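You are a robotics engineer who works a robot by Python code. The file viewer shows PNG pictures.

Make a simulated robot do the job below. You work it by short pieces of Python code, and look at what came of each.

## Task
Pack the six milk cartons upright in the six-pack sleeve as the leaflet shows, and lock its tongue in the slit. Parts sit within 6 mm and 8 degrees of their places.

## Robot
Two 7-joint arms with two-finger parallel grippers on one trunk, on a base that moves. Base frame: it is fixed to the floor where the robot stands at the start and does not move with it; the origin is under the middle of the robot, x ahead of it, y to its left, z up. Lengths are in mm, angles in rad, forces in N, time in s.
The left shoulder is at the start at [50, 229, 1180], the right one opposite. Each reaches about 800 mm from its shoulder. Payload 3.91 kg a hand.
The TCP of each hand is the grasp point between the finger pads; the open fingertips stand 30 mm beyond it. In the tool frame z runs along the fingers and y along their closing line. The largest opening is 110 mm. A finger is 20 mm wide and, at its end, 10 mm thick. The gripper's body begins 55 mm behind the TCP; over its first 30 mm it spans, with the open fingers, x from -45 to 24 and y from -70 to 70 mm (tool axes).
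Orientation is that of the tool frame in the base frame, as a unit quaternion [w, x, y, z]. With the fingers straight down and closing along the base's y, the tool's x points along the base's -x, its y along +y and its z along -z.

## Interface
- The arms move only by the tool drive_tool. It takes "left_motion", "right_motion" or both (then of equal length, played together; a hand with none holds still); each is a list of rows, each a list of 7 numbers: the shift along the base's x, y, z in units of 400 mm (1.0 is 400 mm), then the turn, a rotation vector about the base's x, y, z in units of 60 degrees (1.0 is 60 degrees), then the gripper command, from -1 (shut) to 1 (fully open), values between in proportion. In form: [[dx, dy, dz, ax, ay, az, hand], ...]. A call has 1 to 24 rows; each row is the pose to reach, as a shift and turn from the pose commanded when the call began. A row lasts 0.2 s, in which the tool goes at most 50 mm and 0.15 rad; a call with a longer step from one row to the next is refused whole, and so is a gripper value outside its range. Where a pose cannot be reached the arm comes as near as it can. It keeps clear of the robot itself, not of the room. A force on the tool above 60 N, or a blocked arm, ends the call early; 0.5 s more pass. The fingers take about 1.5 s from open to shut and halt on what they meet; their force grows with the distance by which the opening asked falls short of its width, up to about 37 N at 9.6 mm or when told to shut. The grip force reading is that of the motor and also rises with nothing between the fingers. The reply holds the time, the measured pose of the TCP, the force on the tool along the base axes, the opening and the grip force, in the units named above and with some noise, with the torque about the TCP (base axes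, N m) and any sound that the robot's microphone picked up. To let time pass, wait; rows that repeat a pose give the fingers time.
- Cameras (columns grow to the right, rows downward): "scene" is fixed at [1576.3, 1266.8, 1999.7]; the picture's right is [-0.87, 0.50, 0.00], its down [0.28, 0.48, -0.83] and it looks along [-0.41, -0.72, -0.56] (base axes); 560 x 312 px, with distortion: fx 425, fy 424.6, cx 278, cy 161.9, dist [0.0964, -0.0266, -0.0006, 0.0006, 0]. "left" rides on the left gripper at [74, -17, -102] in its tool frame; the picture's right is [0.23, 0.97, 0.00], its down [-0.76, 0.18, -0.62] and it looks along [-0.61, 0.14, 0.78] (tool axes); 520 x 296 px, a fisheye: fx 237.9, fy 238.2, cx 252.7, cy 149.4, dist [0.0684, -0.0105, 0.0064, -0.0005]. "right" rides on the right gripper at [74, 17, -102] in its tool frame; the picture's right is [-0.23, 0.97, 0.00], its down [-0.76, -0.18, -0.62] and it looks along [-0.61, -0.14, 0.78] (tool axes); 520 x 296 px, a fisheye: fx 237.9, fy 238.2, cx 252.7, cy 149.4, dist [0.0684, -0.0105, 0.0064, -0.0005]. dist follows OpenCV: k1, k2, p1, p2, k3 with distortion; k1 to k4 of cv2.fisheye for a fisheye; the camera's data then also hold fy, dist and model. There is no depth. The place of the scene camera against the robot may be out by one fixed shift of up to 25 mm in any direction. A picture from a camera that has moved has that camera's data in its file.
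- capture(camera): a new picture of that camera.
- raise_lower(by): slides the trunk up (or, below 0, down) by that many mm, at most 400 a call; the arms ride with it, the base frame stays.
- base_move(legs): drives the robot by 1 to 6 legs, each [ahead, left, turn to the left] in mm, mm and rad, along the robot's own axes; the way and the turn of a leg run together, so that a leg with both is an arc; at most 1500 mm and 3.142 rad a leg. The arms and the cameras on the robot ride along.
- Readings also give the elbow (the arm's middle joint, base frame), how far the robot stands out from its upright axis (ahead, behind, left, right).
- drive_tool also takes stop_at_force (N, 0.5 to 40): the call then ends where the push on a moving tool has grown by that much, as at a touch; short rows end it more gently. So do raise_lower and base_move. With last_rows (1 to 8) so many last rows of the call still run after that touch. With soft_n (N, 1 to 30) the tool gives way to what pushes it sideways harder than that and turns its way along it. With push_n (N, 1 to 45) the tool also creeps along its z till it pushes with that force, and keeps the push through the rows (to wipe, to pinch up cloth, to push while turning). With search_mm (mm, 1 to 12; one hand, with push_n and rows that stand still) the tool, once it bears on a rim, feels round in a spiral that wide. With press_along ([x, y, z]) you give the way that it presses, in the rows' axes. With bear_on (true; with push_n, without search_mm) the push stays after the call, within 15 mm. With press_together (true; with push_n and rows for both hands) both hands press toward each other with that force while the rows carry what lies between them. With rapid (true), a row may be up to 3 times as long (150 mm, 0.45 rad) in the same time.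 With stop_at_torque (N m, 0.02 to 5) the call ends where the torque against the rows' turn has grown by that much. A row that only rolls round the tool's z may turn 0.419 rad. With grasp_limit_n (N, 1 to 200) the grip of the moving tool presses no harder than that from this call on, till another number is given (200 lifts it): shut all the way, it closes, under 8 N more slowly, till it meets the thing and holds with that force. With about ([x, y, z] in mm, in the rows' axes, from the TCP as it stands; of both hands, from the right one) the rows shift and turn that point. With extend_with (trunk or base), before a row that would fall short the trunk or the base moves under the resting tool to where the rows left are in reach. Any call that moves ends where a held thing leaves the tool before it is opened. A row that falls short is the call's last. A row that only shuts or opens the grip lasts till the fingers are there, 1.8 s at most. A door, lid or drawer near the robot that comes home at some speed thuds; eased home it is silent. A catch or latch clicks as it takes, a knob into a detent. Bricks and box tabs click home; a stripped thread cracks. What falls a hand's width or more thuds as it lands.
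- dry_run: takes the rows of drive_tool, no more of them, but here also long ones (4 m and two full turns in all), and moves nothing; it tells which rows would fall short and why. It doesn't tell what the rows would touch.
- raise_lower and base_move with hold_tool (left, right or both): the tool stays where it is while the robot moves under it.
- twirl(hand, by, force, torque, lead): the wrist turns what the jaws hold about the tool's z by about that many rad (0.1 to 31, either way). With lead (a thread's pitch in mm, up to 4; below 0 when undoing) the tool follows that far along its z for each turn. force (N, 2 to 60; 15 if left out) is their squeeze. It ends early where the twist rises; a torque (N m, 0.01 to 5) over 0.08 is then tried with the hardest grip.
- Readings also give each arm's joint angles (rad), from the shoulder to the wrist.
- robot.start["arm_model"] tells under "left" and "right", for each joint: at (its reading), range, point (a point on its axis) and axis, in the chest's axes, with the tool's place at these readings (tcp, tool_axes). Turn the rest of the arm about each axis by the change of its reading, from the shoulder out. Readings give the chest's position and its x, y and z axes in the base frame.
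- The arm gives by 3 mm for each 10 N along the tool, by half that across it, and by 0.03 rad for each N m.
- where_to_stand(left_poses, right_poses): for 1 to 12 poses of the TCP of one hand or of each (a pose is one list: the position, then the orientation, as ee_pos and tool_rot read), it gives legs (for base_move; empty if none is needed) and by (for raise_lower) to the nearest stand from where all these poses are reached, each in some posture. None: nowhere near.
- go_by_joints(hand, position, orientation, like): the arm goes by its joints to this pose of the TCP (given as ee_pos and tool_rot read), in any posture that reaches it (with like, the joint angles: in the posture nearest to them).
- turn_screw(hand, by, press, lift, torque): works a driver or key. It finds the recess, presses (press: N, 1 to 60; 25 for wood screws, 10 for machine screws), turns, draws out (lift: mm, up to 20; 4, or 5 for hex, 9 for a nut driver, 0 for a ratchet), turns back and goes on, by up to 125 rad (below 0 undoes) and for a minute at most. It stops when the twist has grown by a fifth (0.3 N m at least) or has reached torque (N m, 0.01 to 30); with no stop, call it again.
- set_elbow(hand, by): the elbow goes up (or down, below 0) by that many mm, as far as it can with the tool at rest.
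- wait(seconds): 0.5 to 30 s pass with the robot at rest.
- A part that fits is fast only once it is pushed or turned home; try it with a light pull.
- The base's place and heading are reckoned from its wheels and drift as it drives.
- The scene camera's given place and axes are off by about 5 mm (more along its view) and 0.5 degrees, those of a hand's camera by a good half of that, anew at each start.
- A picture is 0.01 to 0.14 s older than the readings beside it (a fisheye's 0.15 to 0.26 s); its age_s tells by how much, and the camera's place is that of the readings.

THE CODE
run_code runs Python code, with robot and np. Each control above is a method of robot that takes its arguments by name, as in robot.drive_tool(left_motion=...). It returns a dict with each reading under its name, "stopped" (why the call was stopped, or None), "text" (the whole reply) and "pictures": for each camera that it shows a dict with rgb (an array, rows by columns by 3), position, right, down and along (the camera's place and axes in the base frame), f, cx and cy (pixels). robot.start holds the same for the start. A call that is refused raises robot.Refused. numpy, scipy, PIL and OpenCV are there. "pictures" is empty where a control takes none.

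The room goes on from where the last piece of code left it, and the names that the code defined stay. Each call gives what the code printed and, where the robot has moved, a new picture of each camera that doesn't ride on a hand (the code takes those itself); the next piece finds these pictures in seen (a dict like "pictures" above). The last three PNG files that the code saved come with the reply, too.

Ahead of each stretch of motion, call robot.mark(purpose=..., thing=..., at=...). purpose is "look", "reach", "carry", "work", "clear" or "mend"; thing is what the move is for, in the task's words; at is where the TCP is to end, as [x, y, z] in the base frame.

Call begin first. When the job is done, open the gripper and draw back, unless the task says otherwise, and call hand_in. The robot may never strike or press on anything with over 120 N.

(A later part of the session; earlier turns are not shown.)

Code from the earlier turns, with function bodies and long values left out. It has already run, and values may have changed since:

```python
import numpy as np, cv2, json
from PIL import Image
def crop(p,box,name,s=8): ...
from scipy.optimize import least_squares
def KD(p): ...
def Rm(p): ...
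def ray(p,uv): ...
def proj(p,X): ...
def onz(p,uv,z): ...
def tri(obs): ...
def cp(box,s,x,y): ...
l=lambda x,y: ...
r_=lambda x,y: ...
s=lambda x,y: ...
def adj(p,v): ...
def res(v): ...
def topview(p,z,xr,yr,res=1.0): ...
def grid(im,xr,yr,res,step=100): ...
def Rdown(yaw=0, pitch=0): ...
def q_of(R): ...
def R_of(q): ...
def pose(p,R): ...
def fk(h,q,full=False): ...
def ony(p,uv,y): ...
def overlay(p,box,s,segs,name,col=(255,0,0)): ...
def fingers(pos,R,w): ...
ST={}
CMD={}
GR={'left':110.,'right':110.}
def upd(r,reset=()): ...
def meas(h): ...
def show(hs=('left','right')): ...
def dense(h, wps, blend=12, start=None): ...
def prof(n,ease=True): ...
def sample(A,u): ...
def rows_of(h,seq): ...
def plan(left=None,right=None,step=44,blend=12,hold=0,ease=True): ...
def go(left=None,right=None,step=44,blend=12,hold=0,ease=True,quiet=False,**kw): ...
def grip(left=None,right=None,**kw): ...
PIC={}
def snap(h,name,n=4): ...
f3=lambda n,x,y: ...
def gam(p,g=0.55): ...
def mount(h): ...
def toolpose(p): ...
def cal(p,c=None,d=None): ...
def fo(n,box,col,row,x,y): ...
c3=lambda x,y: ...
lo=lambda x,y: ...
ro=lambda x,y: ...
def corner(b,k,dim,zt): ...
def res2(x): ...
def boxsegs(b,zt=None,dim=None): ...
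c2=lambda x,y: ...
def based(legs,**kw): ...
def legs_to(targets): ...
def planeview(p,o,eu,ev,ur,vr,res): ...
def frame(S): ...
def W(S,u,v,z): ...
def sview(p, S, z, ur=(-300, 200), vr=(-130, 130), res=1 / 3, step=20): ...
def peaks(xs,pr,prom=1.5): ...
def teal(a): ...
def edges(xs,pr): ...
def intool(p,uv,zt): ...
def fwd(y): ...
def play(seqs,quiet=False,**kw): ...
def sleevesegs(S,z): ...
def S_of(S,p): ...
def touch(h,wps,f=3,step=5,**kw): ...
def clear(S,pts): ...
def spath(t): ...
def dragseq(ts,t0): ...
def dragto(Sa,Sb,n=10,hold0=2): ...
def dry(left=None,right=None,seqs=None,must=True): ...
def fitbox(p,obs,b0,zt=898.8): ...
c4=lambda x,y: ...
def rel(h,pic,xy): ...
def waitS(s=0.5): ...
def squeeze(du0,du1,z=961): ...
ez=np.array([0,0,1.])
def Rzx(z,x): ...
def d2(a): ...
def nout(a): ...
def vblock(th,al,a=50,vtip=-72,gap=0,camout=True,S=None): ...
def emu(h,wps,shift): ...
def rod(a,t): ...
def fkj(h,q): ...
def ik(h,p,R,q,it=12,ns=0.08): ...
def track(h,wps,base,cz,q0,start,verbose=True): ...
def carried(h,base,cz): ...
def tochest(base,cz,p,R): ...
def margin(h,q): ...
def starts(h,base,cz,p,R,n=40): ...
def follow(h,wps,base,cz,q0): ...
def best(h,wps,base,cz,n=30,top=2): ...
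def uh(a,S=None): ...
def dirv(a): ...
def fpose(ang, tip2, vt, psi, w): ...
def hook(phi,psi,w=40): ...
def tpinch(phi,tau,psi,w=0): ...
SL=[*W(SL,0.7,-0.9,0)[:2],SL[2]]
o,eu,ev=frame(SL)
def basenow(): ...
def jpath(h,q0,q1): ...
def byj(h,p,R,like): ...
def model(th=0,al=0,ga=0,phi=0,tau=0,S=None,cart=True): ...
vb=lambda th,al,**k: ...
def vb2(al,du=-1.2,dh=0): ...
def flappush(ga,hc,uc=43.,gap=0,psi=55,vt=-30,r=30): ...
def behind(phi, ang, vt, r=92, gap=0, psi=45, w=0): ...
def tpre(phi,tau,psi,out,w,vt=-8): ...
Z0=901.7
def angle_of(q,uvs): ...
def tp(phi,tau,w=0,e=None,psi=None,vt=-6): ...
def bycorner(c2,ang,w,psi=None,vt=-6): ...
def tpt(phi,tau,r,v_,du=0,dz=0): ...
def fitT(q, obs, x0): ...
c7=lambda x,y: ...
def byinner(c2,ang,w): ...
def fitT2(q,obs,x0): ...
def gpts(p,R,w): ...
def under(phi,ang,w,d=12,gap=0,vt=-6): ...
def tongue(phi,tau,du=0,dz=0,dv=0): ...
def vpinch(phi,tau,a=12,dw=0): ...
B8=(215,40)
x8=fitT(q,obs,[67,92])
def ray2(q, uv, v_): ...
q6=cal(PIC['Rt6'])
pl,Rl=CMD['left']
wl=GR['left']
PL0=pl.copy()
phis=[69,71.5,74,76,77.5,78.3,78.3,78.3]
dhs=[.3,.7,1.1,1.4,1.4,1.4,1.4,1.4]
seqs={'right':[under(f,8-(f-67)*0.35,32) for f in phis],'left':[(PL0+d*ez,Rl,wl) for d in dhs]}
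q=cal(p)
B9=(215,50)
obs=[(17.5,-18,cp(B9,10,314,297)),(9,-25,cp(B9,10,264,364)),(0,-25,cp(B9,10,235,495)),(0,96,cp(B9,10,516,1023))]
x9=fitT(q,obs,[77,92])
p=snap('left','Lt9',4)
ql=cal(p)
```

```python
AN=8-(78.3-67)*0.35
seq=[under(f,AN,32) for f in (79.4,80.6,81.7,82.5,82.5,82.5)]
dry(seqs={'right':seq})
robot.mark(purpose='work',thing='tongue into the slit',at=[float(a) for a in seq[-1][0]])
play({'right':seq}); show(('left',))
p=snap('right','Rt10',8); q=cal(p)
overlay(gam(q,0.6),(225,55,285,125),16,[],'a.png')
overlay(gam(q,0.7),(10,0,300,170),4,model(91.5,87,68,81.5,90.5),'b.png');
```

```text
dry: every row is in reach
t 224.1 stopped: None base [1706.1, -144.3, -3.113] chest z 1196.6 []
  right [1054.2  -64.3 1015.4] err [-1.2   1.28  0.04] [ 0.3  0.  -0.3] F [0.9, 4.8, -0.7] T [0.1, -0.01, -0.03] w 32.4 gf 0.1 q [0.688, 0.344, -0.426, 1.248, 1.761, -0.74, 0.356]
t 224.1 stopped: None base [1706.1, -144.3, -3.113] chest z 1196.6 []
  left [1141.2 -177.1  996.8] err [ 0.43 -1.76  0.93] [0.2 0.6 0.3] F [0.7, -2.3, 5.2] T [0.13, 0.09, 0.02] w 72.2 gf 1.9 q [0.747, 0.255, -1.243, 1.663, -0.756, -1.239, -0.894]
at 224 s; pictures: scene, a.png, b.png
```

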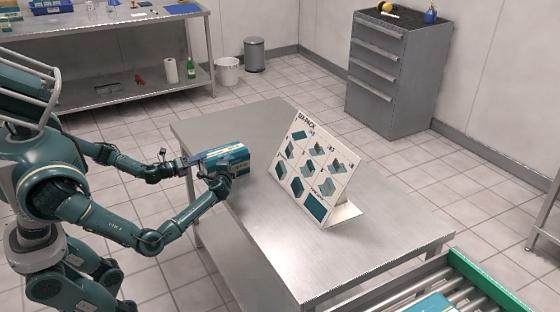

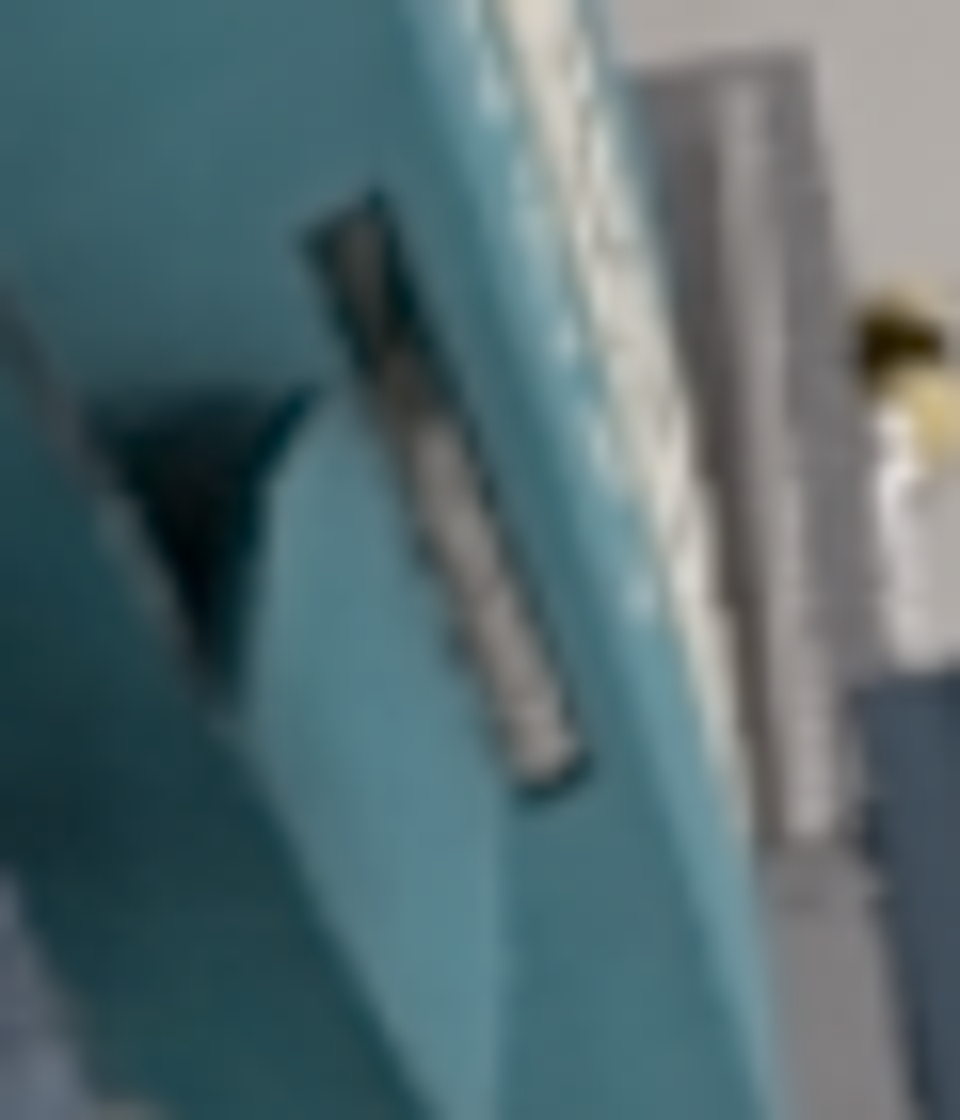

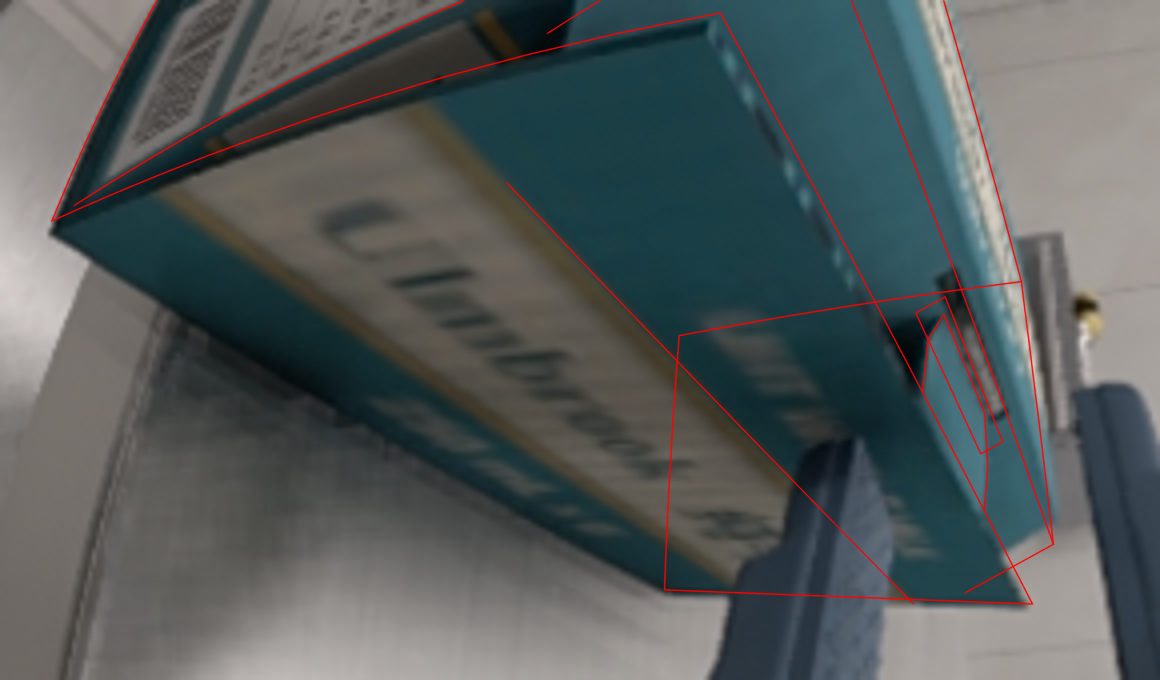

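```python
BA=(225,55)
for nm,uv,v_ in (('slit near low',(296,236),-26.5),('slit near up',(378,186),-26.5),('slit far low',(522,808),26.5),('slit far up',(594,770),26.5),
                 ('tip near',(318,394),-18),('shoulder',(252,485),-25),('root',(218,700),-25),('tip far',(505,790),18)):
    print(nm,[ray2(q,cp(BA,16,*uv),v_+dv).round(1) for dv in (-1,0,1)])
for nm,uv,v_ in (('near panel corner',(712,22),-96),('far corner',(1029,608),96),('crease far',(1055,518),96),('hinge near',(50,233),-96),('hinge far',(664,592),96)):
    print(nm,ray2(q,cp((10,0),4,*uv),v_).round(1))
p=snap('left','Lt10',4); ql=cal(p)
overlay(gam(ql,0.7),(160,20,380,220),5,model(93,84,62,81,90),'b.png')
print('back crease near/far',ray2(ql,cp((160,20),5,490,380),-96))
overlay(gam(q,0.7),(200,0,320,170),6,[],'a.png')
```

```text
slit near low [array([ 42.2, 110.4]), array([ 41.4, 110.2]), array([ 40.7, 109.9])]
slit near up [array([ 40.5, 113.6]), array([ 39.8, 113.4]), array([ 39. , 113.2])]
slit far low [array([ 40.8, 109.7]), array([ 40.3, 109.5]), array([ 39.8, 109.4])]
slit far up [array([ 39.2, 113.5]), array([ 38.7, 113.3]), array([ 38.2, 113.2])]
tip near [array([ 43.8, 109.2]), array([ 43.1, 109. ]), array([ 42.5, 108.8])]
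shoulder [array([ 51.8, 107.9]), array([ 51.2, 107.7]), array([ 50.6, 107.5])]
root [array([ 60.6, 106.4]), array([ 60.1, 106.1]), array([ 59.5, 105.9])]
tip far [array([ 44. , 110.2]), array([ 43.5, 110. ]), array([ 43. , 109.9])]
near panel corner [ 60.8 106.7]
far corner [ 60.9 106.4]
crease far [ 36.7 115.3]
hinge near [46.3  0.6]
hinge far [44.4 -0.8]
back crease near/far [-48.32 113.78]
at 224 s; pictures: b.png, a.png
```

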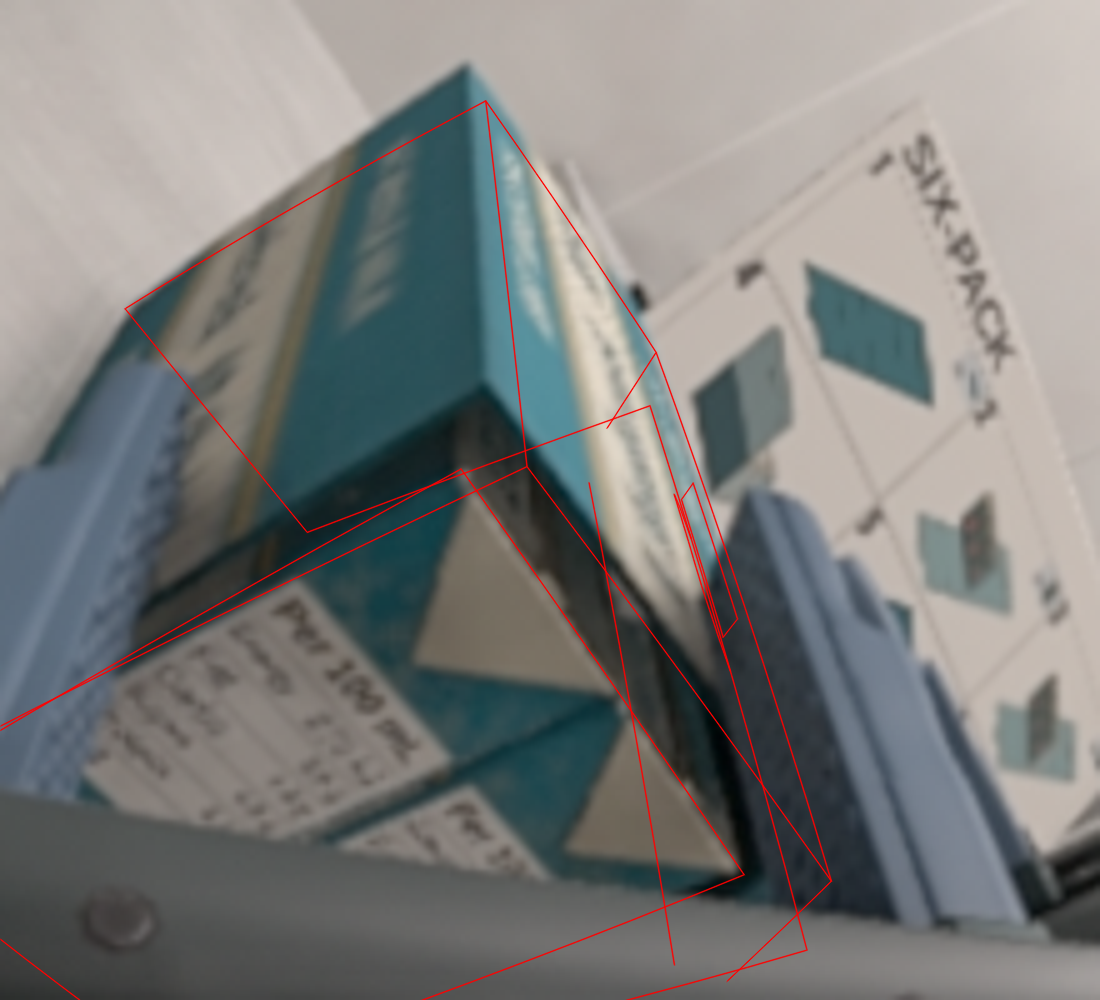

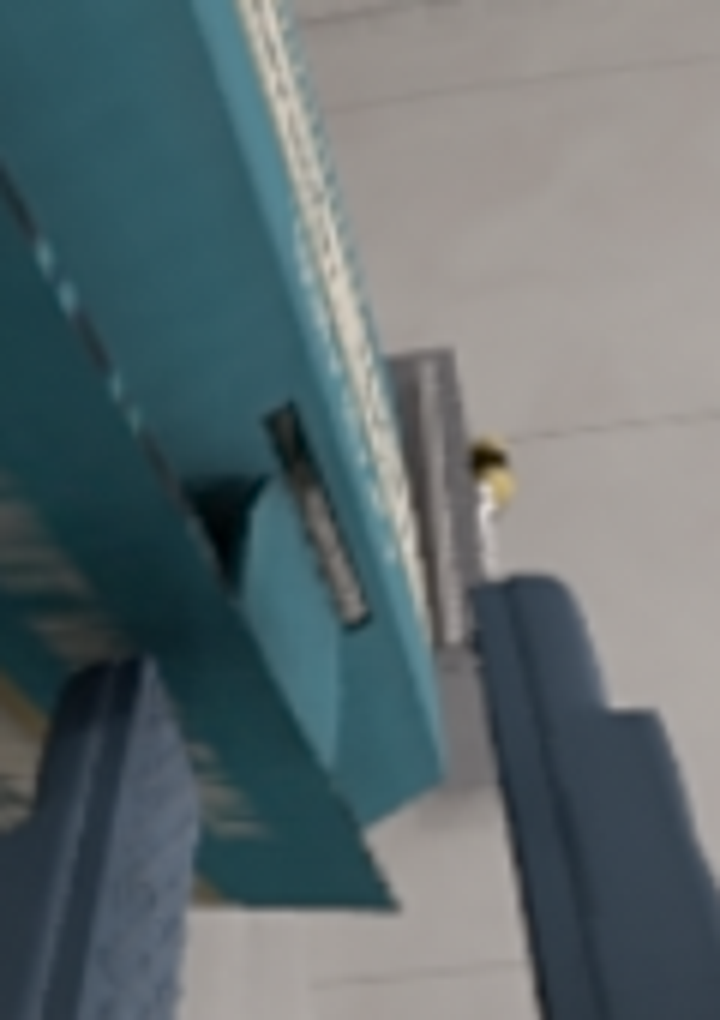

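```python
seq=[(PL0+d*ez,Rl,wl) for d in (0.6,-0.1,-0.1,-0.1)]
robot.mark(purpose='work',thing='top of the sleeve with the slit',at=[float(a) for a in seq[-1][0]])
play({'left':seq}); show(('right',))
p=snap('right','Rt11',8); q=cal(p)
overlay(gam(q,0.6),(225,55,285,125),16,[],'a.png');
```

```text
t 225.0 stopped: None base [1706.1, -144.3, -3.113] chest z 1196.7 []
  left [1141.2 -177.   996.7] err [ 0.43 -1.66  2.33] [0.1 0.7 0.3] F [-0.7, -2.9, 7.4] T [0.17, 0.08, 0.08] w 72.2 gf 1.5 q [0.747, 0.255, -1.243, 1.662, -0.759, -1.239, -0.892]
t 225.0 stopped: None base [1706.1, -144.3, -3.113] chest z 1196.7 []
  right [1054.2  -64.5 1015.4] err [-1.2   1.08  0.04] [ 0.3  0.  -0.3] F [0.1, 4.3, -0.1] T [0.1, -0.03, -0.03] w 32.4 gf 0.4 q [0.688, 0.344, -0.426, 1.246, 1.761, -0.74, 0.356]
at 225 s; pictures: scene, a.png
```

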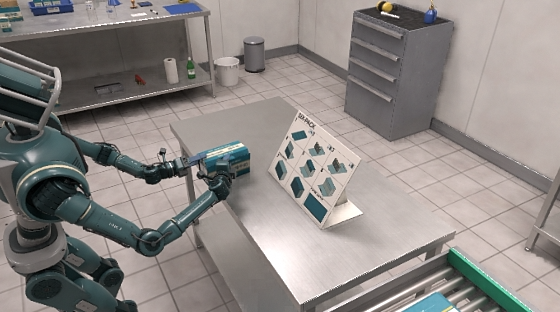

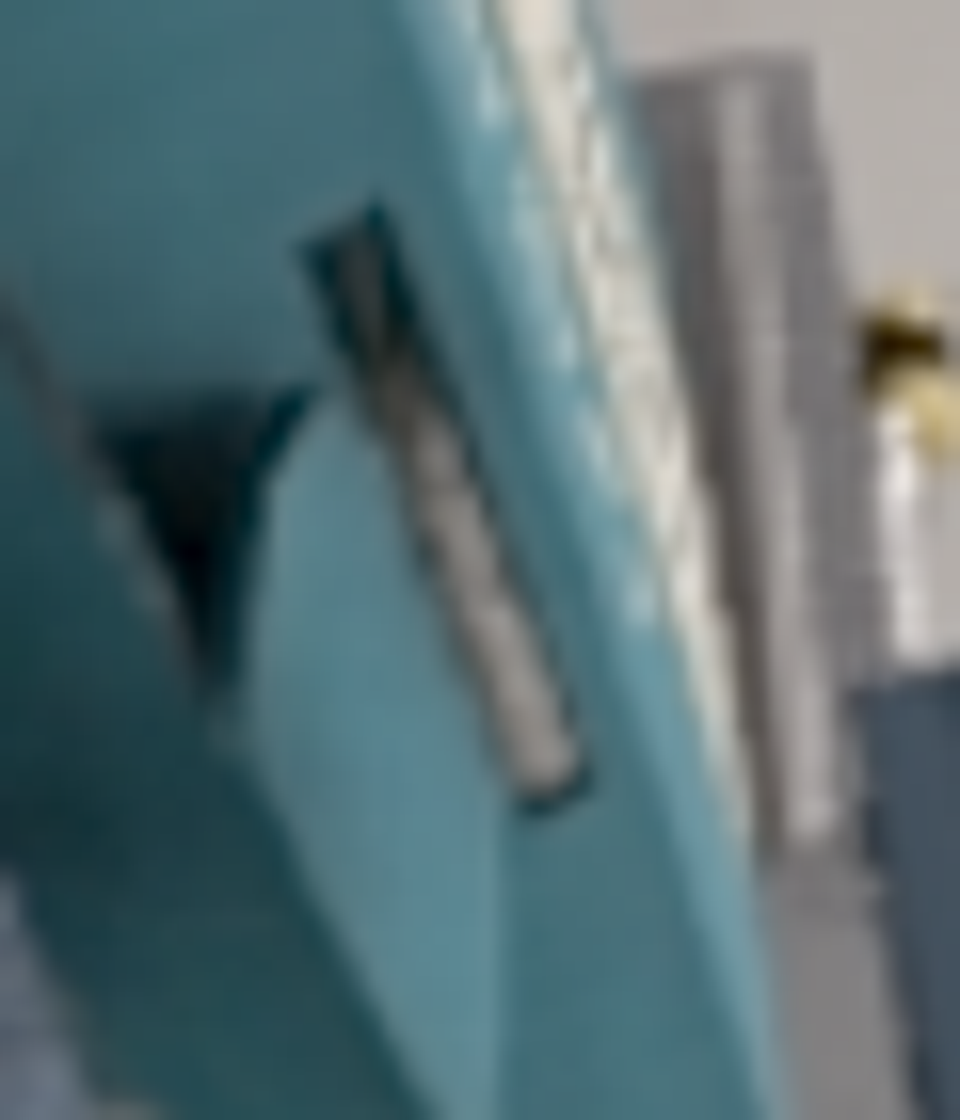

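```python
print(ST.keys() if isinstance(ST,dict) else ST)
DH=-0.1
for i in range(4):
    DH-=0.9
    r=play({'left':[(PL0+DH*ez,Rl,wl)]*3},quiet=True)
    z=meas('left')[0][2]; print(DH,z); show(('left',))
    F=[v for k,v in r.items() if k.startswith('left') and 'force' in k and 'grip' not in k][0]
    if z<995.8 or np.linalg.norm(F)>14: break
show(('right',))
p=snap('right','Rt12',8); q=cal(p)
overlay(gam(q,0.6),(225,55,285,125),16,[],'a.png');
```

```text
dict_keys(['stopped', 'text', 'time_s', 'left_ee_pos', 'left_tool_rot', 'left_contact_force', 'left_torque', 'left_width', 'left_finger_force', 'left_joint angles', 'left_elbow', 'right_ee_pos', 'right_tool_rot', 'right_contact_force', 'right_torque', 'right_width', 'right_finger_force', 'right_joint angles', 'right_elbow', 'trunk travel left (down, up)', 'robot x, y, heading', 'stands out', 'chest position', 'chest axes', 'arm_model', "left joints allow a turn about the tool's z of", "right joints allow a turn about the tool's z of", 'left_mean force', 'right_mean force', 'cut short', 'stopped in row 8 (left hand)', 'stopped in row 6 (left hand)', 'left hand out of reach, approached as far as the arm can', 'stopped in row 7 (left hand)', 'stopped in row 7 (right hand)', 'stopped in row 6 (right hand)'])
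-1.0 996.5
t 225.7 stopped: None base [1706.1, -144.3, -3.113] chest z 1196.6 []
  left [1141.1 -177.1  996.5] err [ 0.33 -1.76  3.03] [0.2 0.7 0.4] F [-1.1, -2.6, 8.1] T [0.23, 0.1, 0.07] w 72.0 gf 2.0 q [0.745, 0.255, -1.243, 1.662, -0.763, -1.237, -0.888]
-1.9 996.3
t 226.4 stopped: None base [1706.1, -144.3, -3.113] chest z 1196.7 []
  left [1141.1 -177.1  996.3] err [ 0.33 -1.76  3.73] [0.4 0.8 0.3] F [-0.9, -1.3, 9.6] T [0.27, 0.09, 0.1] w 72.5 gf 2.9 q [0.745, 0.255, -1.243, 1.66, -0.766, -1.236, -0.885]
-2.8 997.4
t 227.1 stopped: None base [1706.1, -144.3, -3.113] chest z 1196.6 []
  left [1141.8 -176.4  997.4] err [ 1.03 -1.06  5.73] [0.4 0.8 0.3] F [0.9, -2.2, 10.8] T [0.23, 0.15, 0.04] w 72.5 gf 3.2 q [0.745, 0.255, -1.243, 1.66, -0.766, -1.236, -0.883]
-3.6999999999999997 997.2
t 227.8 stopped: None base [1706.1, -144.3, -3.113] chest z 1196.6 []
  left [1141.8 -176.3  997.2] err [ 1.03 -0.96  6.43] [0.5 1.  0.3] F [-0.3, -0.2, 11.3] T [0.25, 0.13, 0.06] w 72.6 gf 3.6 q [0.744, 0.255, -1.243, 1.656, -0.77, -1.234, -0.88]
t 227.8 stopped: None base [1706.1, -144.3, -3.113] chest z 1196.6 []
  right [1054.2  -64.5 1015.4] err [-1.2   1.08  0.04] [ 0.5 -0.  -0.3] F [-0.4, 4.1, -0.4] T [0.08, -0.02, -0.03] w 32.5 gf 0.1 q [0.688, 0.342, -0.426, 1.246, 1.761, -0.74, 0.356]
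at 228 s; pictures: scene, a.png
```

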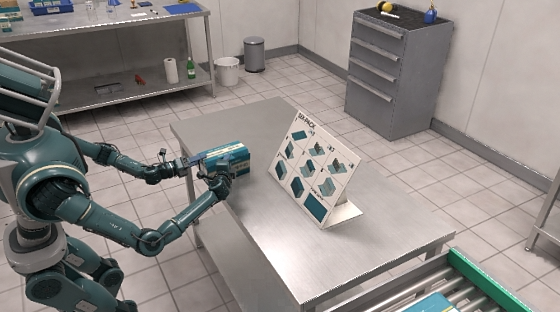

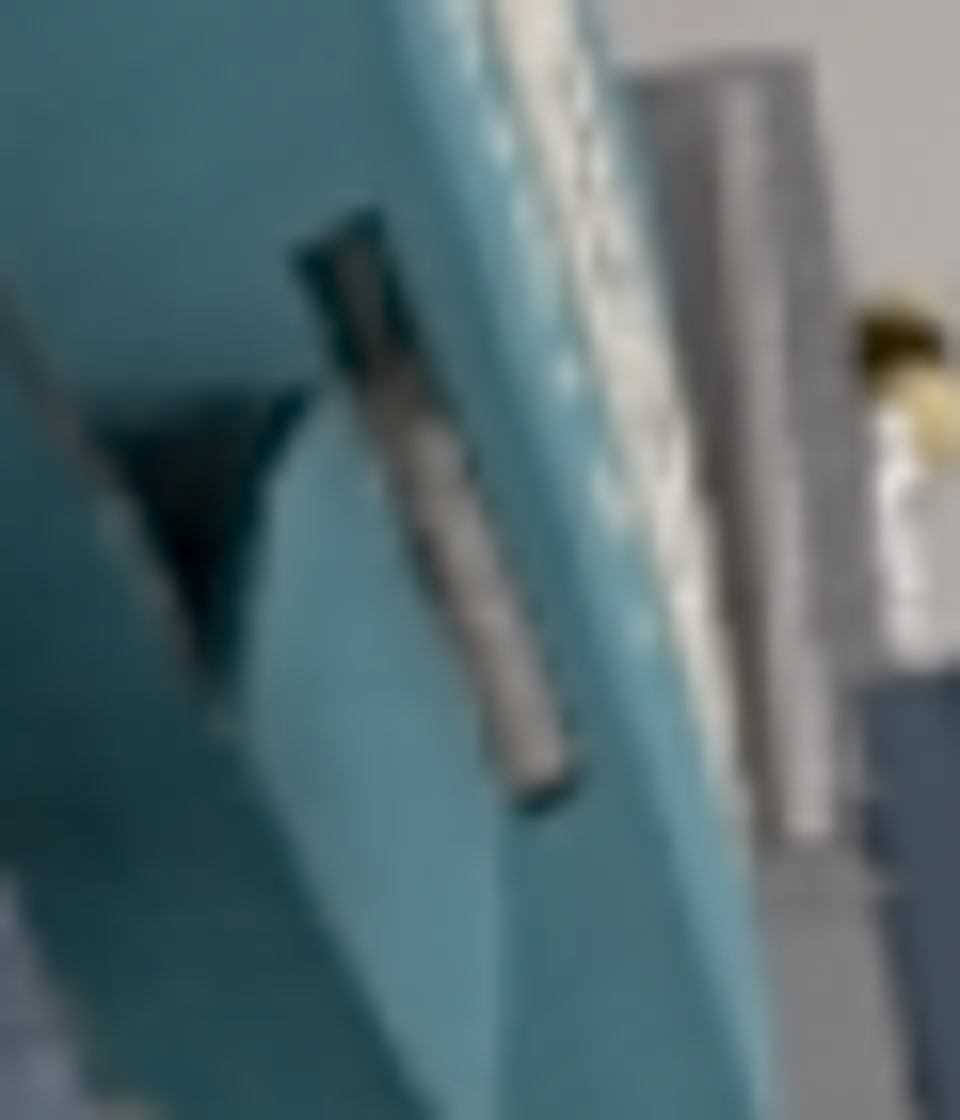

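```python
print(DH)
L=[(0.3,-2.0),(1.2,-0.8),(2.2,-0.4),(3.0,-0.4),(3.0,-0.4),(3.0,-0.4)]; Fq=[81.7,81.0,80.7,80.7,80.7,80.7]
seqs={'left':[(PL0+a*eu+d*ez,Rl,wl) for a,d in L],'right':[under(f,AN,32) for f in Fq]}
dry(seqs=seqs)
robot.mark(purpose='work',thing='top of the sleeve with the slit',at=[float(a) for a in seqs['left'][-1][0]])
play(seqs); DU,DH=L[-1]
p=snap('right','Rt13',8); q=cal(p)
overlay(gam(q,0.6),(225,55,285,125),16,[],'a.png')
overlay(gam(q,0.7),(10,0,300,170),4,model(90,89,66,80,90.5),'b.png');
```

```text
-3.6999999999999997
dry: every row is in reach
t 229.1 stopped: None base [1706.1, -144.3, -3.113] chest z 1196.6 []
  left [1141.1 -173.2  997. ] err [ 0.45 -0.86  2.93] [-0.2  0.6  0.4] F [2.2, -5.4, 4.3] T [-0.07, 0.08, 0.02] w 72.0 gf 1.3 q [0.747, 0.246, -1.246, 1.653, -0.763, -1.241, -0.897]
  right [1055.3  -62.4 1016.5] err [0.02 0.16 1.61] [ 0.5 -0.  -0.3] F [-1.6, 2.1, -1.5] T [0.08, 0.02, -0.06] w 32.5 gf 0.3 q [0.686, 0.346, -0.422, 1.25, 1.763, -0.742, 0.354]
at 229 s; pictures: scene, a.png, b.png
```

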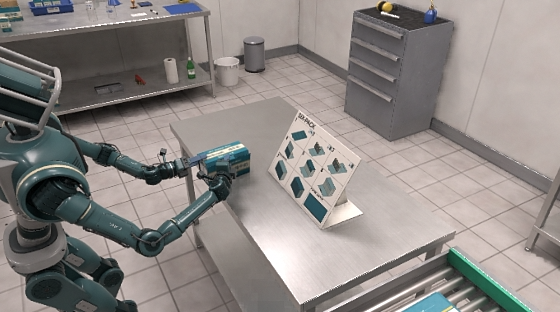

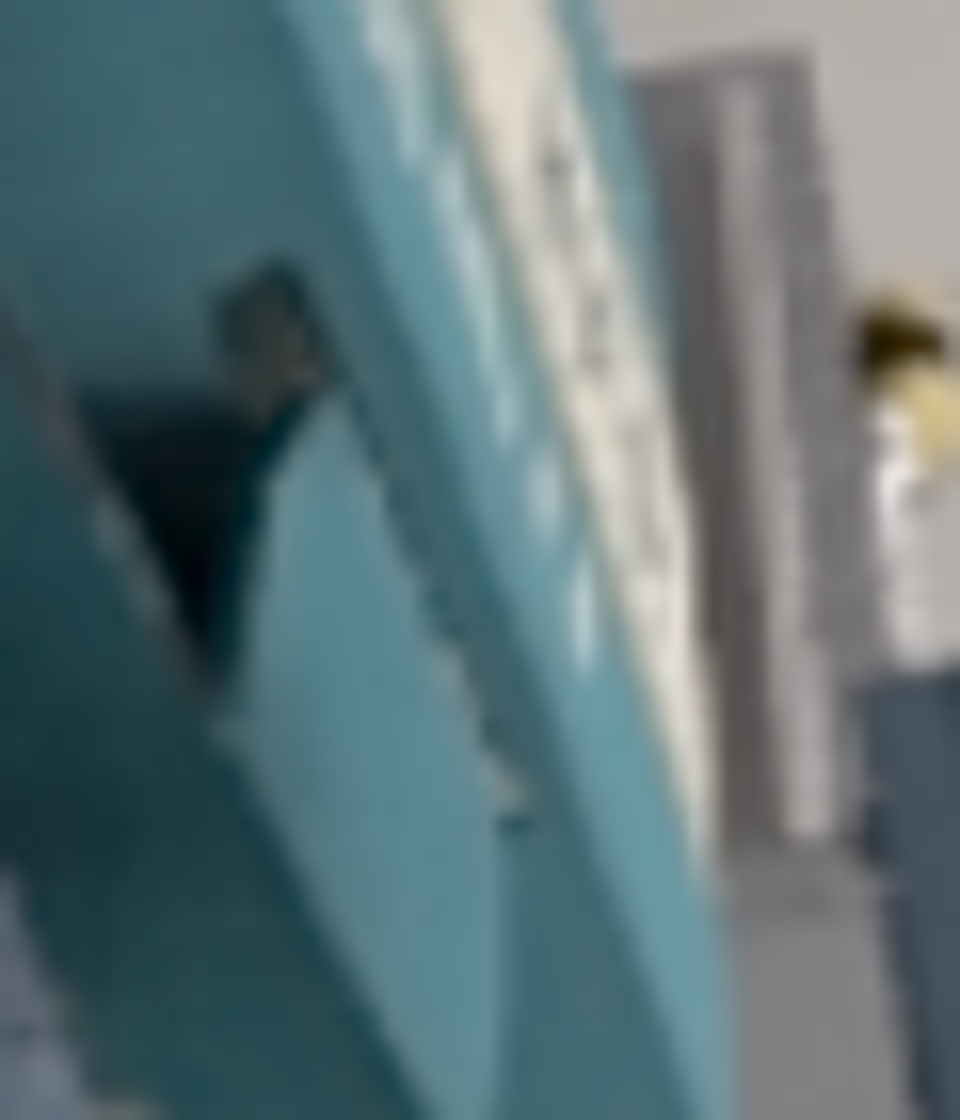

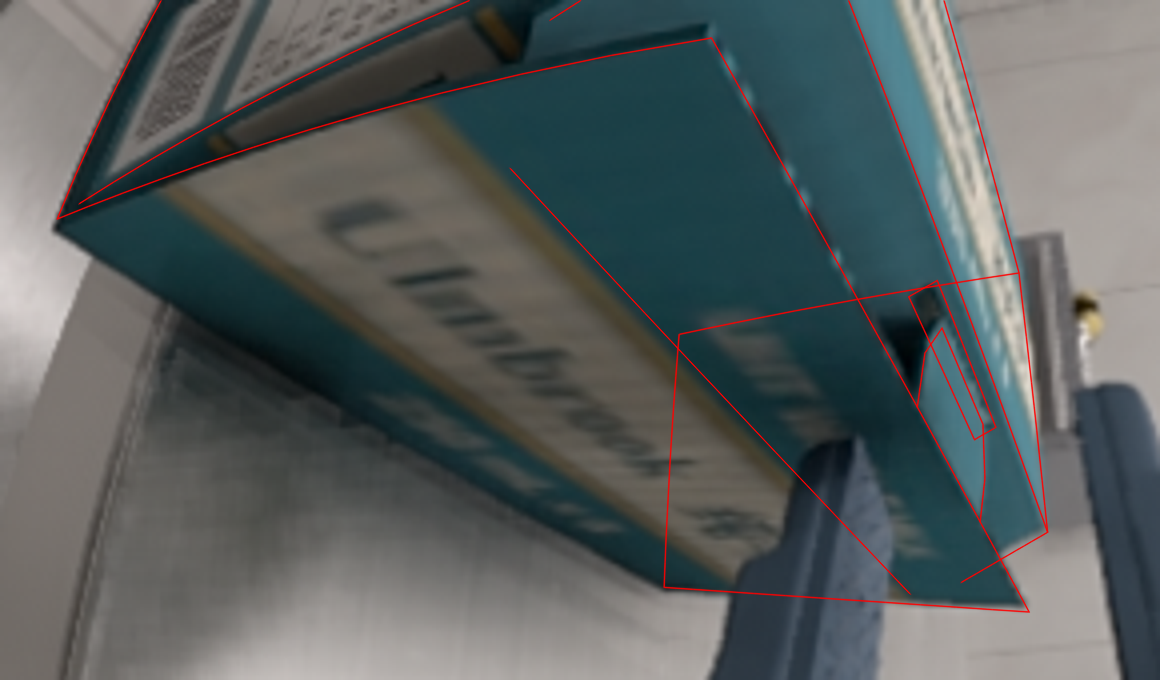

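```python
for nm,uv,v_ in (('slit near low',(210,318),-26.5),('slit near up',(294,253),-26.5),('slit far up',(540,812),26.5),
                 ('tip near mid',(318,394),-18),('tip near top',(339,398),-18),('shoulder',(252,485),-25),('root',(218,700),-25),('tip far top',(500,790),18)):
    print(nm,[ray2(q,cp(BA,16,*uv),v_+dv).round(1) for dv in (-1,0,1)])
p=snap('right','Rt13b',16); q=cal(p)
overlay(gam(q,0.6),(232,65,268,112),24,[],'a.png');
```

```text
slit near low [array([ 45.6, 107.3]), array([ 44.9, 107.1]), array([ 44.2, 106.9])]
slit near up [array([ 43.2, 110.6]), array([ 42.5, 110.4]), array([ 41.8, 110.2])]
slit far up [array([ 41.7, 111.1]), array([ 41.2, 110.9]), array([ 40.7, 110.8])]
tip near mid [array([ 44.1, 109.6]), array([ 43.5, 109.4]), array([ 42.8, 109.2])]
tip near top [array([ 44.5, 110.4]), array([ 43.8, 110.3]), array([ 43.2, 110.1])]
shoulder [array([ 52.3, 108.3]), array([ 51.6, 108.1]), array([ 51. , 107.9])]
root [array([ 61.1, 106.7]), array([ 60.5, 106.5]), array([ 60. , 106.3])]
tip far top [array([ 44.5, 110.4]), array([ 43.9, 110.2]), array([ 43.4, 110.1])]
at 229 s; pictures: a.png
```

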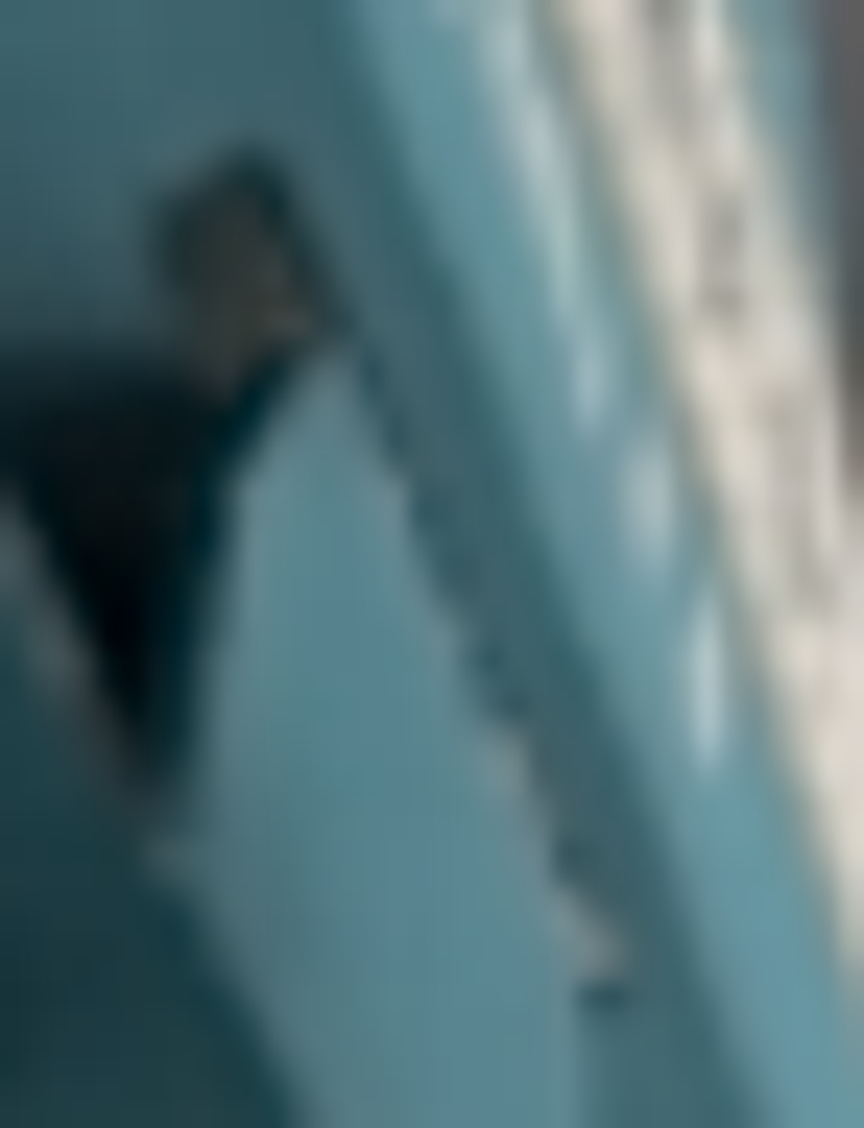

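```python
Fq=[81.3,82,82.8,83.6,84.4,85.2,85.2,85.2]; Dq=[0,0.2,0.2,0.2,0,-0.2,-0.2,-0.2]
seqs={'left':[(PL0+DU*eu+d*ez,Rl,wl) for d in Dq],'right':[under(f,AN,32) for f in Fq]}
dry(seqs=seqs)
robot.mark(purpose='work',thing='tongue into the slit',at=[float(a) for a in seqs['right'][-1][0]])
play(seqs,stop_at_force=7); DH=Dq[-1]
p=snap('right','Rt14',8); q=cal(p)
overlay(gam(q,0.6),(225,55,285,125),16,[],'a.png')
overlay(gam(q,0.7),(10,0,300,170),4,model(90,89,73,84.5,90.5),'b.png');
```

```text
dry: every row is in reach
  >> ['stopped in row 1 (left hand): the held thing left the tool; the commanded pose is now the measured one']
t 229.8 stopped: stopped in row 1 (left hand): the held thing left the tool; the commanded pose is now the measured one base [1706.1, -144.3, -3.113] chest z 1196.7 []
  left [1141.1 -173.5  997. ] err [0. 0. 0.] [0. 0. 0.] F [0.4, -1.9, 0.0] T [-0.03, 0.03, 0.01] w 71.8 gf 0.4 q [0.747, 0.248, -1.246, 1.655, -0.763, -1.243, -0.899]
  right [1055.9  -61.4 1015.2] err [0. 0. 0.] [0. 0. 0.] F [0.4, 1.8, -1.1] T [0.06, -0.03, -0.04] w 32.7 gf 0.3 q [0.684, 0.349, -0.424, 1.253, 1.761, -0.74, 0.36]
at 230 s; pictures: scene, a.png, b.png
```

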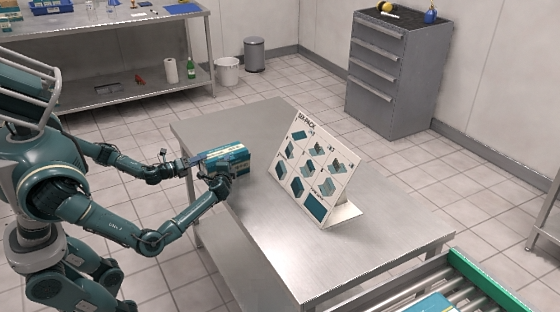

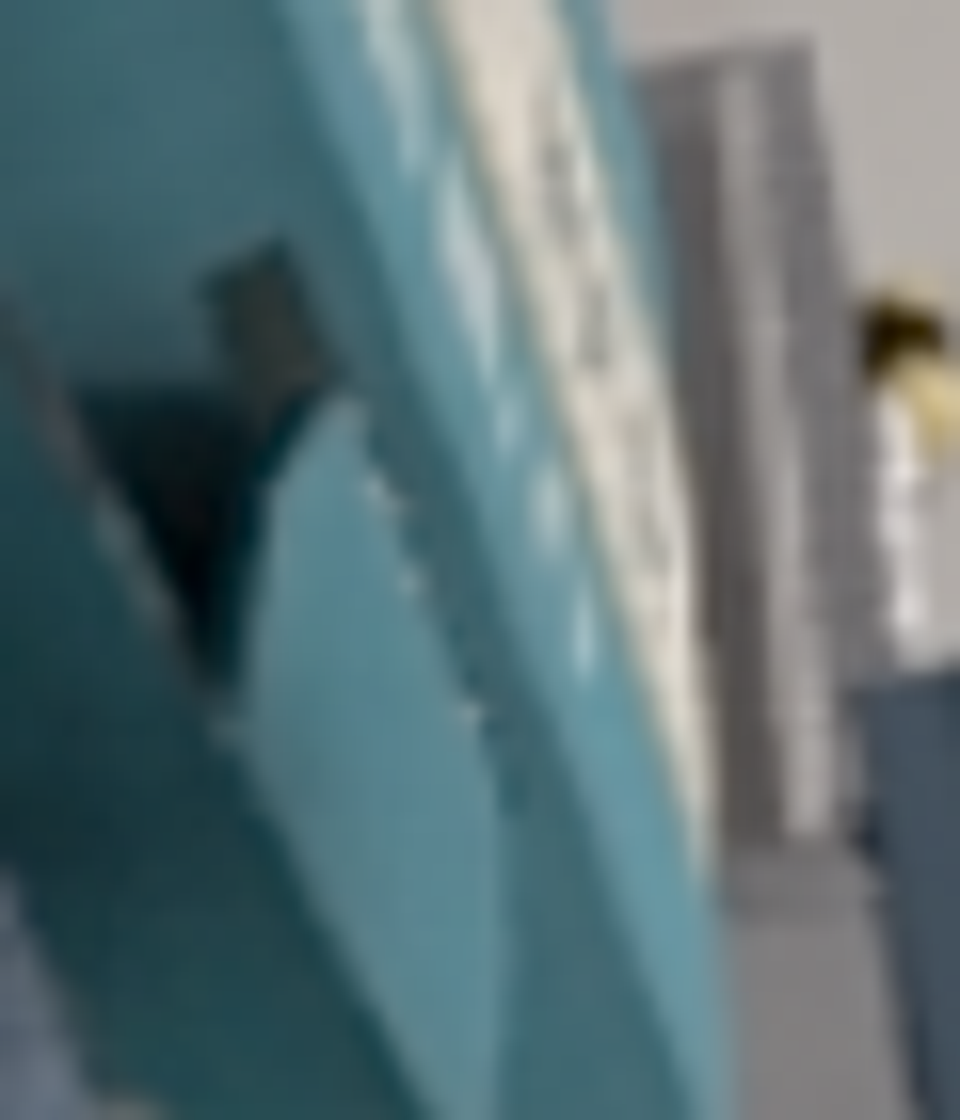

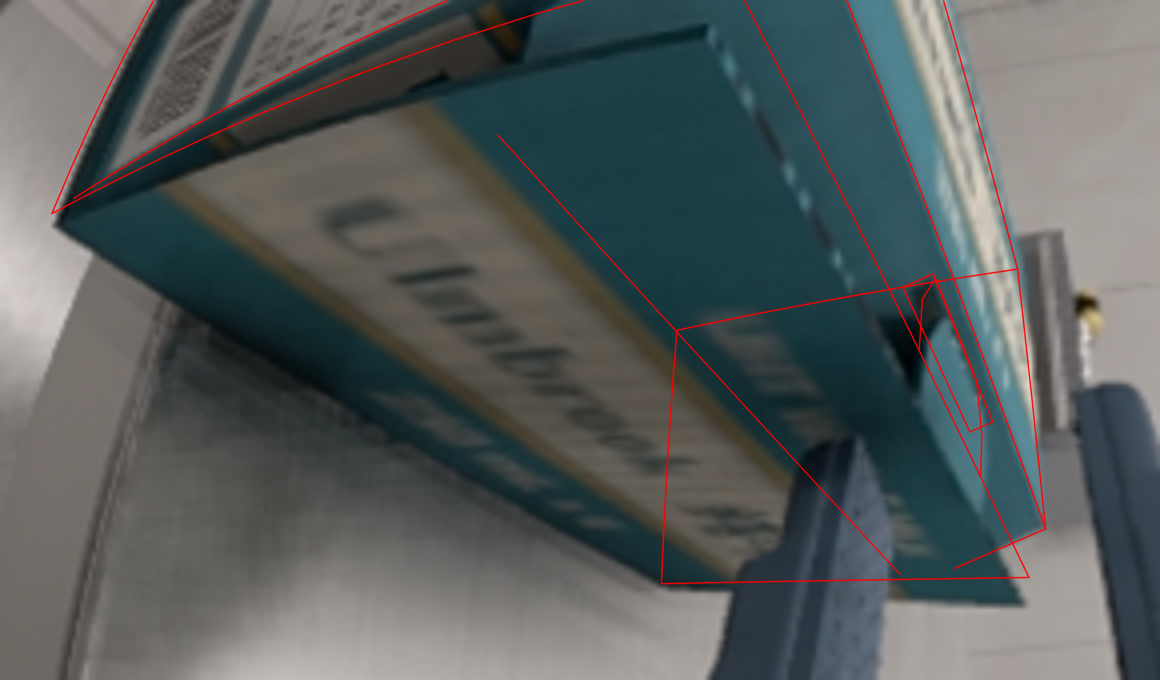

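```python
Fq=[81.3,82,82.8,83.6,84.4,85.0,85.0,85.0]
seq=[under(f,AN,32) for f in Fq]
dry(seqs={'right':seq})
robot.mark(purpose='work',thing='tongue into the slit',at=[float(a) for a in seq[-1][0]])
play({'right':seq},stop_at_force=8); show(('left',))
p=snap('right','Rt15',8); q=cal(p)
overlay(gam(q,0.6),(225,55,285,125),16,[],'a.png')
overlay(gam(q,0.7),(10,0,300,170),4,model(90,89,73,84,90.5),'b.png');
```

```text
dry: every row is in reach
t 231.5 stopped: None base [1706.1, -144.3, -3.113] chest z 1196.8 []
  right [1054.7  -69.9 1016.8] err [-0.88 -0.11  0.94] [ 0.  -0.2 -0.1] F [-0.1, 2.9, -0.5] T [0.06, -0.01, -0.05] w 32.7 gf 0.6 q [0.688, 0.333, -0.426, 1.244, 1.761, -0.74, 0.358]
t 231.5 stopped: None base [1706.1, -144.3, -3.113] chest z 1196.8 []
  left [1141.1 -173.2  997.5] err [0.  0.3 0.5] [0.  0.1 0. ] F [0.3, -1.3, 1.5] T [0.01, -0.02, 0.04] w 71.7 gf 1.8 q [0.747, 0.246, -1.244, 1.655, -0.763, -1.243, -0.899]
at 232 s; pictures: scene, a.png, b.png
```

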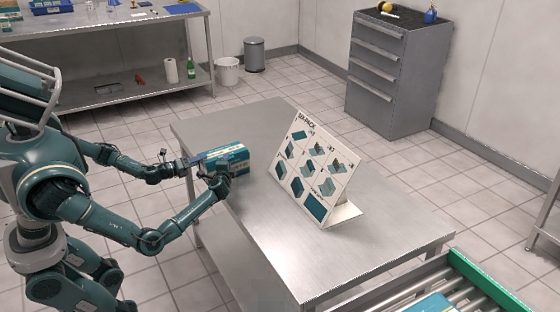

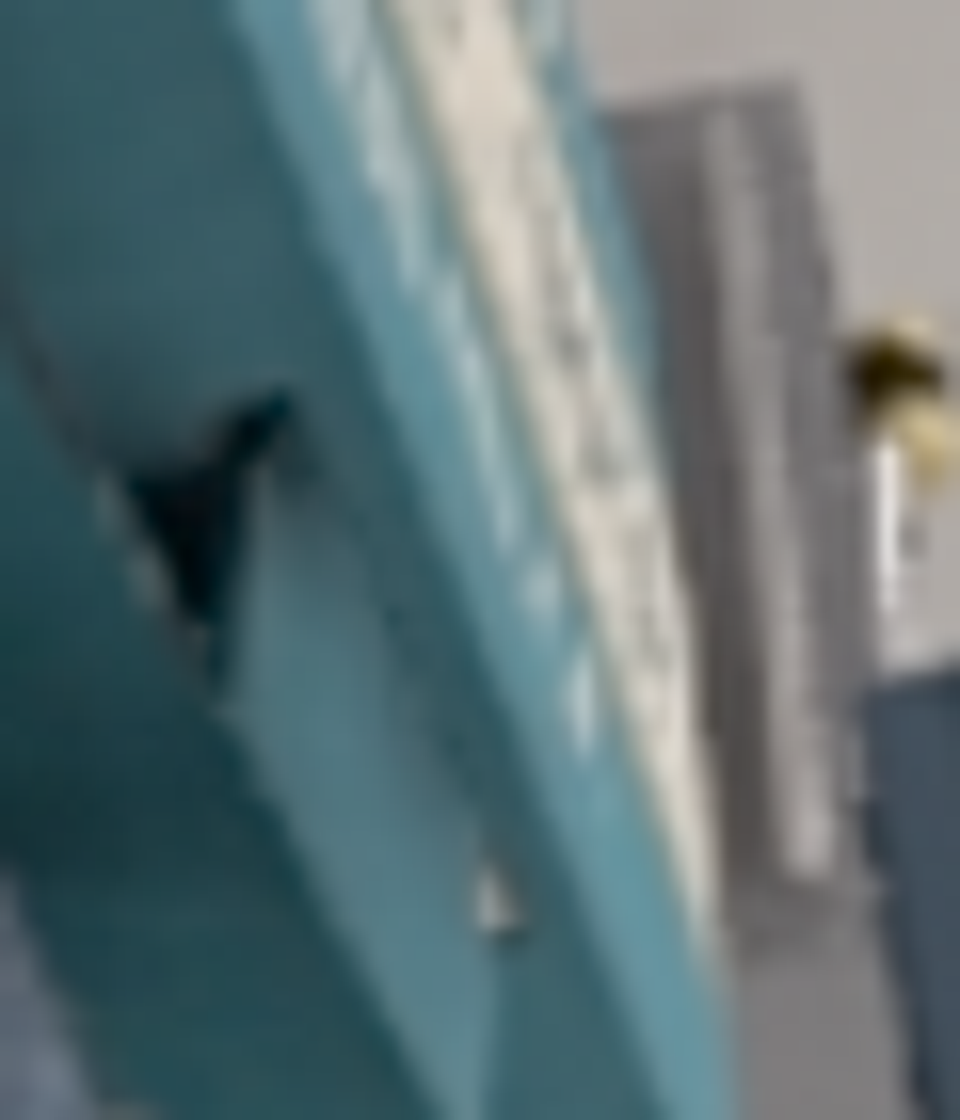

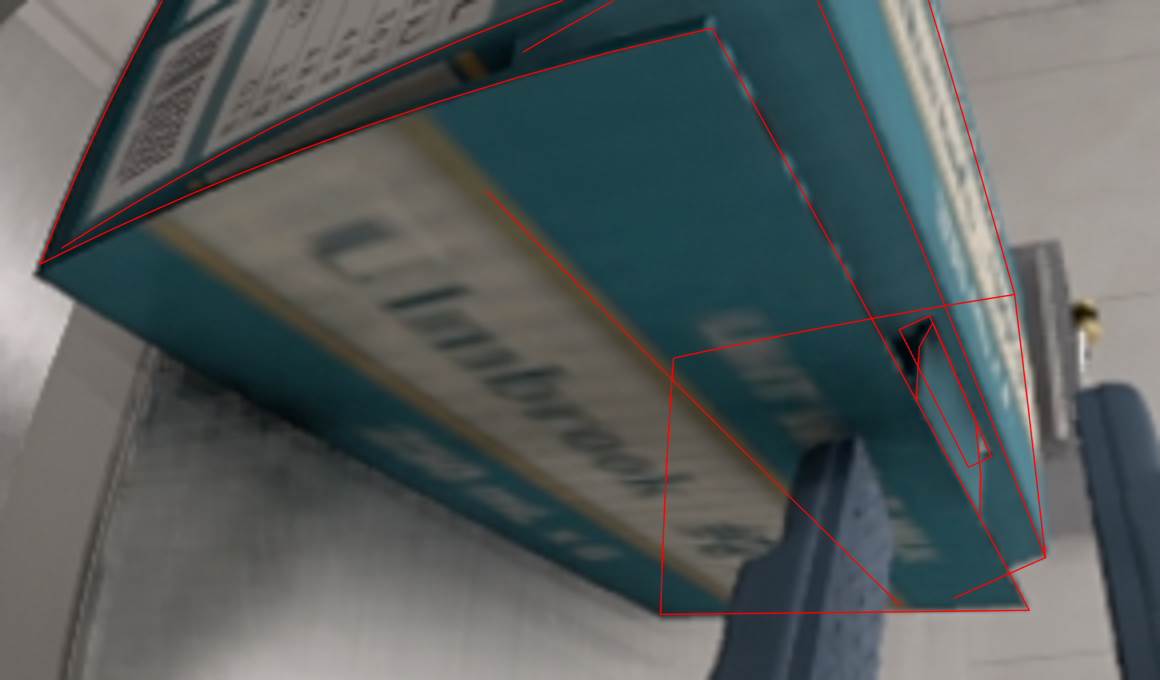

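```python
Fq=[86,87,88,89,89.8,90.5,90.5,90.5]
seq=[under(f,AN,32) for f in Fq]
dry(seqs={'right':seq})
robot.mark(purpose='work',thing='tongue into the slit',at=[float(a) for a in seq[-1][0]])
r=play({'right':seq},stop_at_force=8); show(('left',))
print(r['text'])
p=snap('right','Rt16',8); q=cal(p)
overlay(gam(q,0.6),(225,55,285,125),16,[],'a.png')
overlay(gam(q,0.7),(0,0,300,170),4,model(90,90,88,89.5,90.5),'b.png')
p=snap('left','Lt16',4); ql=cal(p)
overlay(gam(ql,0.7),(160,20,380,220),5,model(90,90,88,89.5,90),'c.png');
```

```text
dry: every row is in reach
  >> ['heard: click']
t 233.3 stopped: None base [1706.1, -144.3, -3.113] chest z 1196.8 [('heard', 'click')]
  right [1055.1  -77.2 1017.6] err [-0.86  1.91  1.3 ] [ 0.  -0.1 -0.1] F [-1.4, 5.4, -0.8] T [0.12, -0.01, -0.05] w 32.7 gf 0.2 q [0.691, 0.323, -0.438, 1.25, 1.744, -0.724, 0.372]
t 233.3 stopped: None base [1706.1, -144.3, -3.113] chest z 1196.8 [('heard', 'click')]
  left [1141.1 -172.8  997.5] err [0.  0.7 0.5] [0. 0. 0.] F [0.1, -1.0, 2.6] T [0.0, 0.04, 0.05] w 72.5 gf 2.4 q [0.747, 0.246, -1.246, 1.655, -0.763, -1.243, -0.899]
time_s: 233.3
left_ee_pos: [1141.1, -172.8, 997.5]
left_tool_rot: [0.664, 0.283, -0.644, -0.255]
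left_contact_force: [0.1, -1.0, 2.6]
left_mean force: [0.18, -0.59, 2.39]
left_torque: [0.0, 0.04, 0.05]
left_width: 72.5
left_finger_force: 2.4
left_joint angles: [0.747, 0.246, -1.246, 1.655, -0.763, -1.243, -0.899]
left_elbow: [1453.9, -436.7, 980.0]
right_ee_pos: [1055.1, -77.2, 1017.6]
right_tool_rot: [0.654, 0.702, -0.192, -0.207]
right_contact_force: [-1.4, 5.4, -0.8]
right_mean force: [0.3, 5.57, -0.62]
right_torque: [0.12, -0.01, -0.05]
right_width: 32.7
right_finger_force: 0.2
right_joint angles: [0.691, 0.323, -0.438, 1.25, 1.744, -0.724, 0.372]
right_elbow: [1442.6, 169.8, 979.4]
right joints allow a turn about the tool's z of: [3.142, -3.316]
trunk travel left (down, up): [-416.0, 87.0]
robot x, y, heading: [1706.1, -144.3, -3.113]
stands out: [673.0, 295.0, 347.0, 387.0]
chest position: [1706.8, -142.8, 1196.8]
chest axes: [[-0.9994, -0.0335, 0.0001], [0.0335, -0.9994, 0.0006], [0.0001, 0.0006, 1.0]]
heard: click
at 233 s; pictures: scene, a.png, b.png, c.png
```

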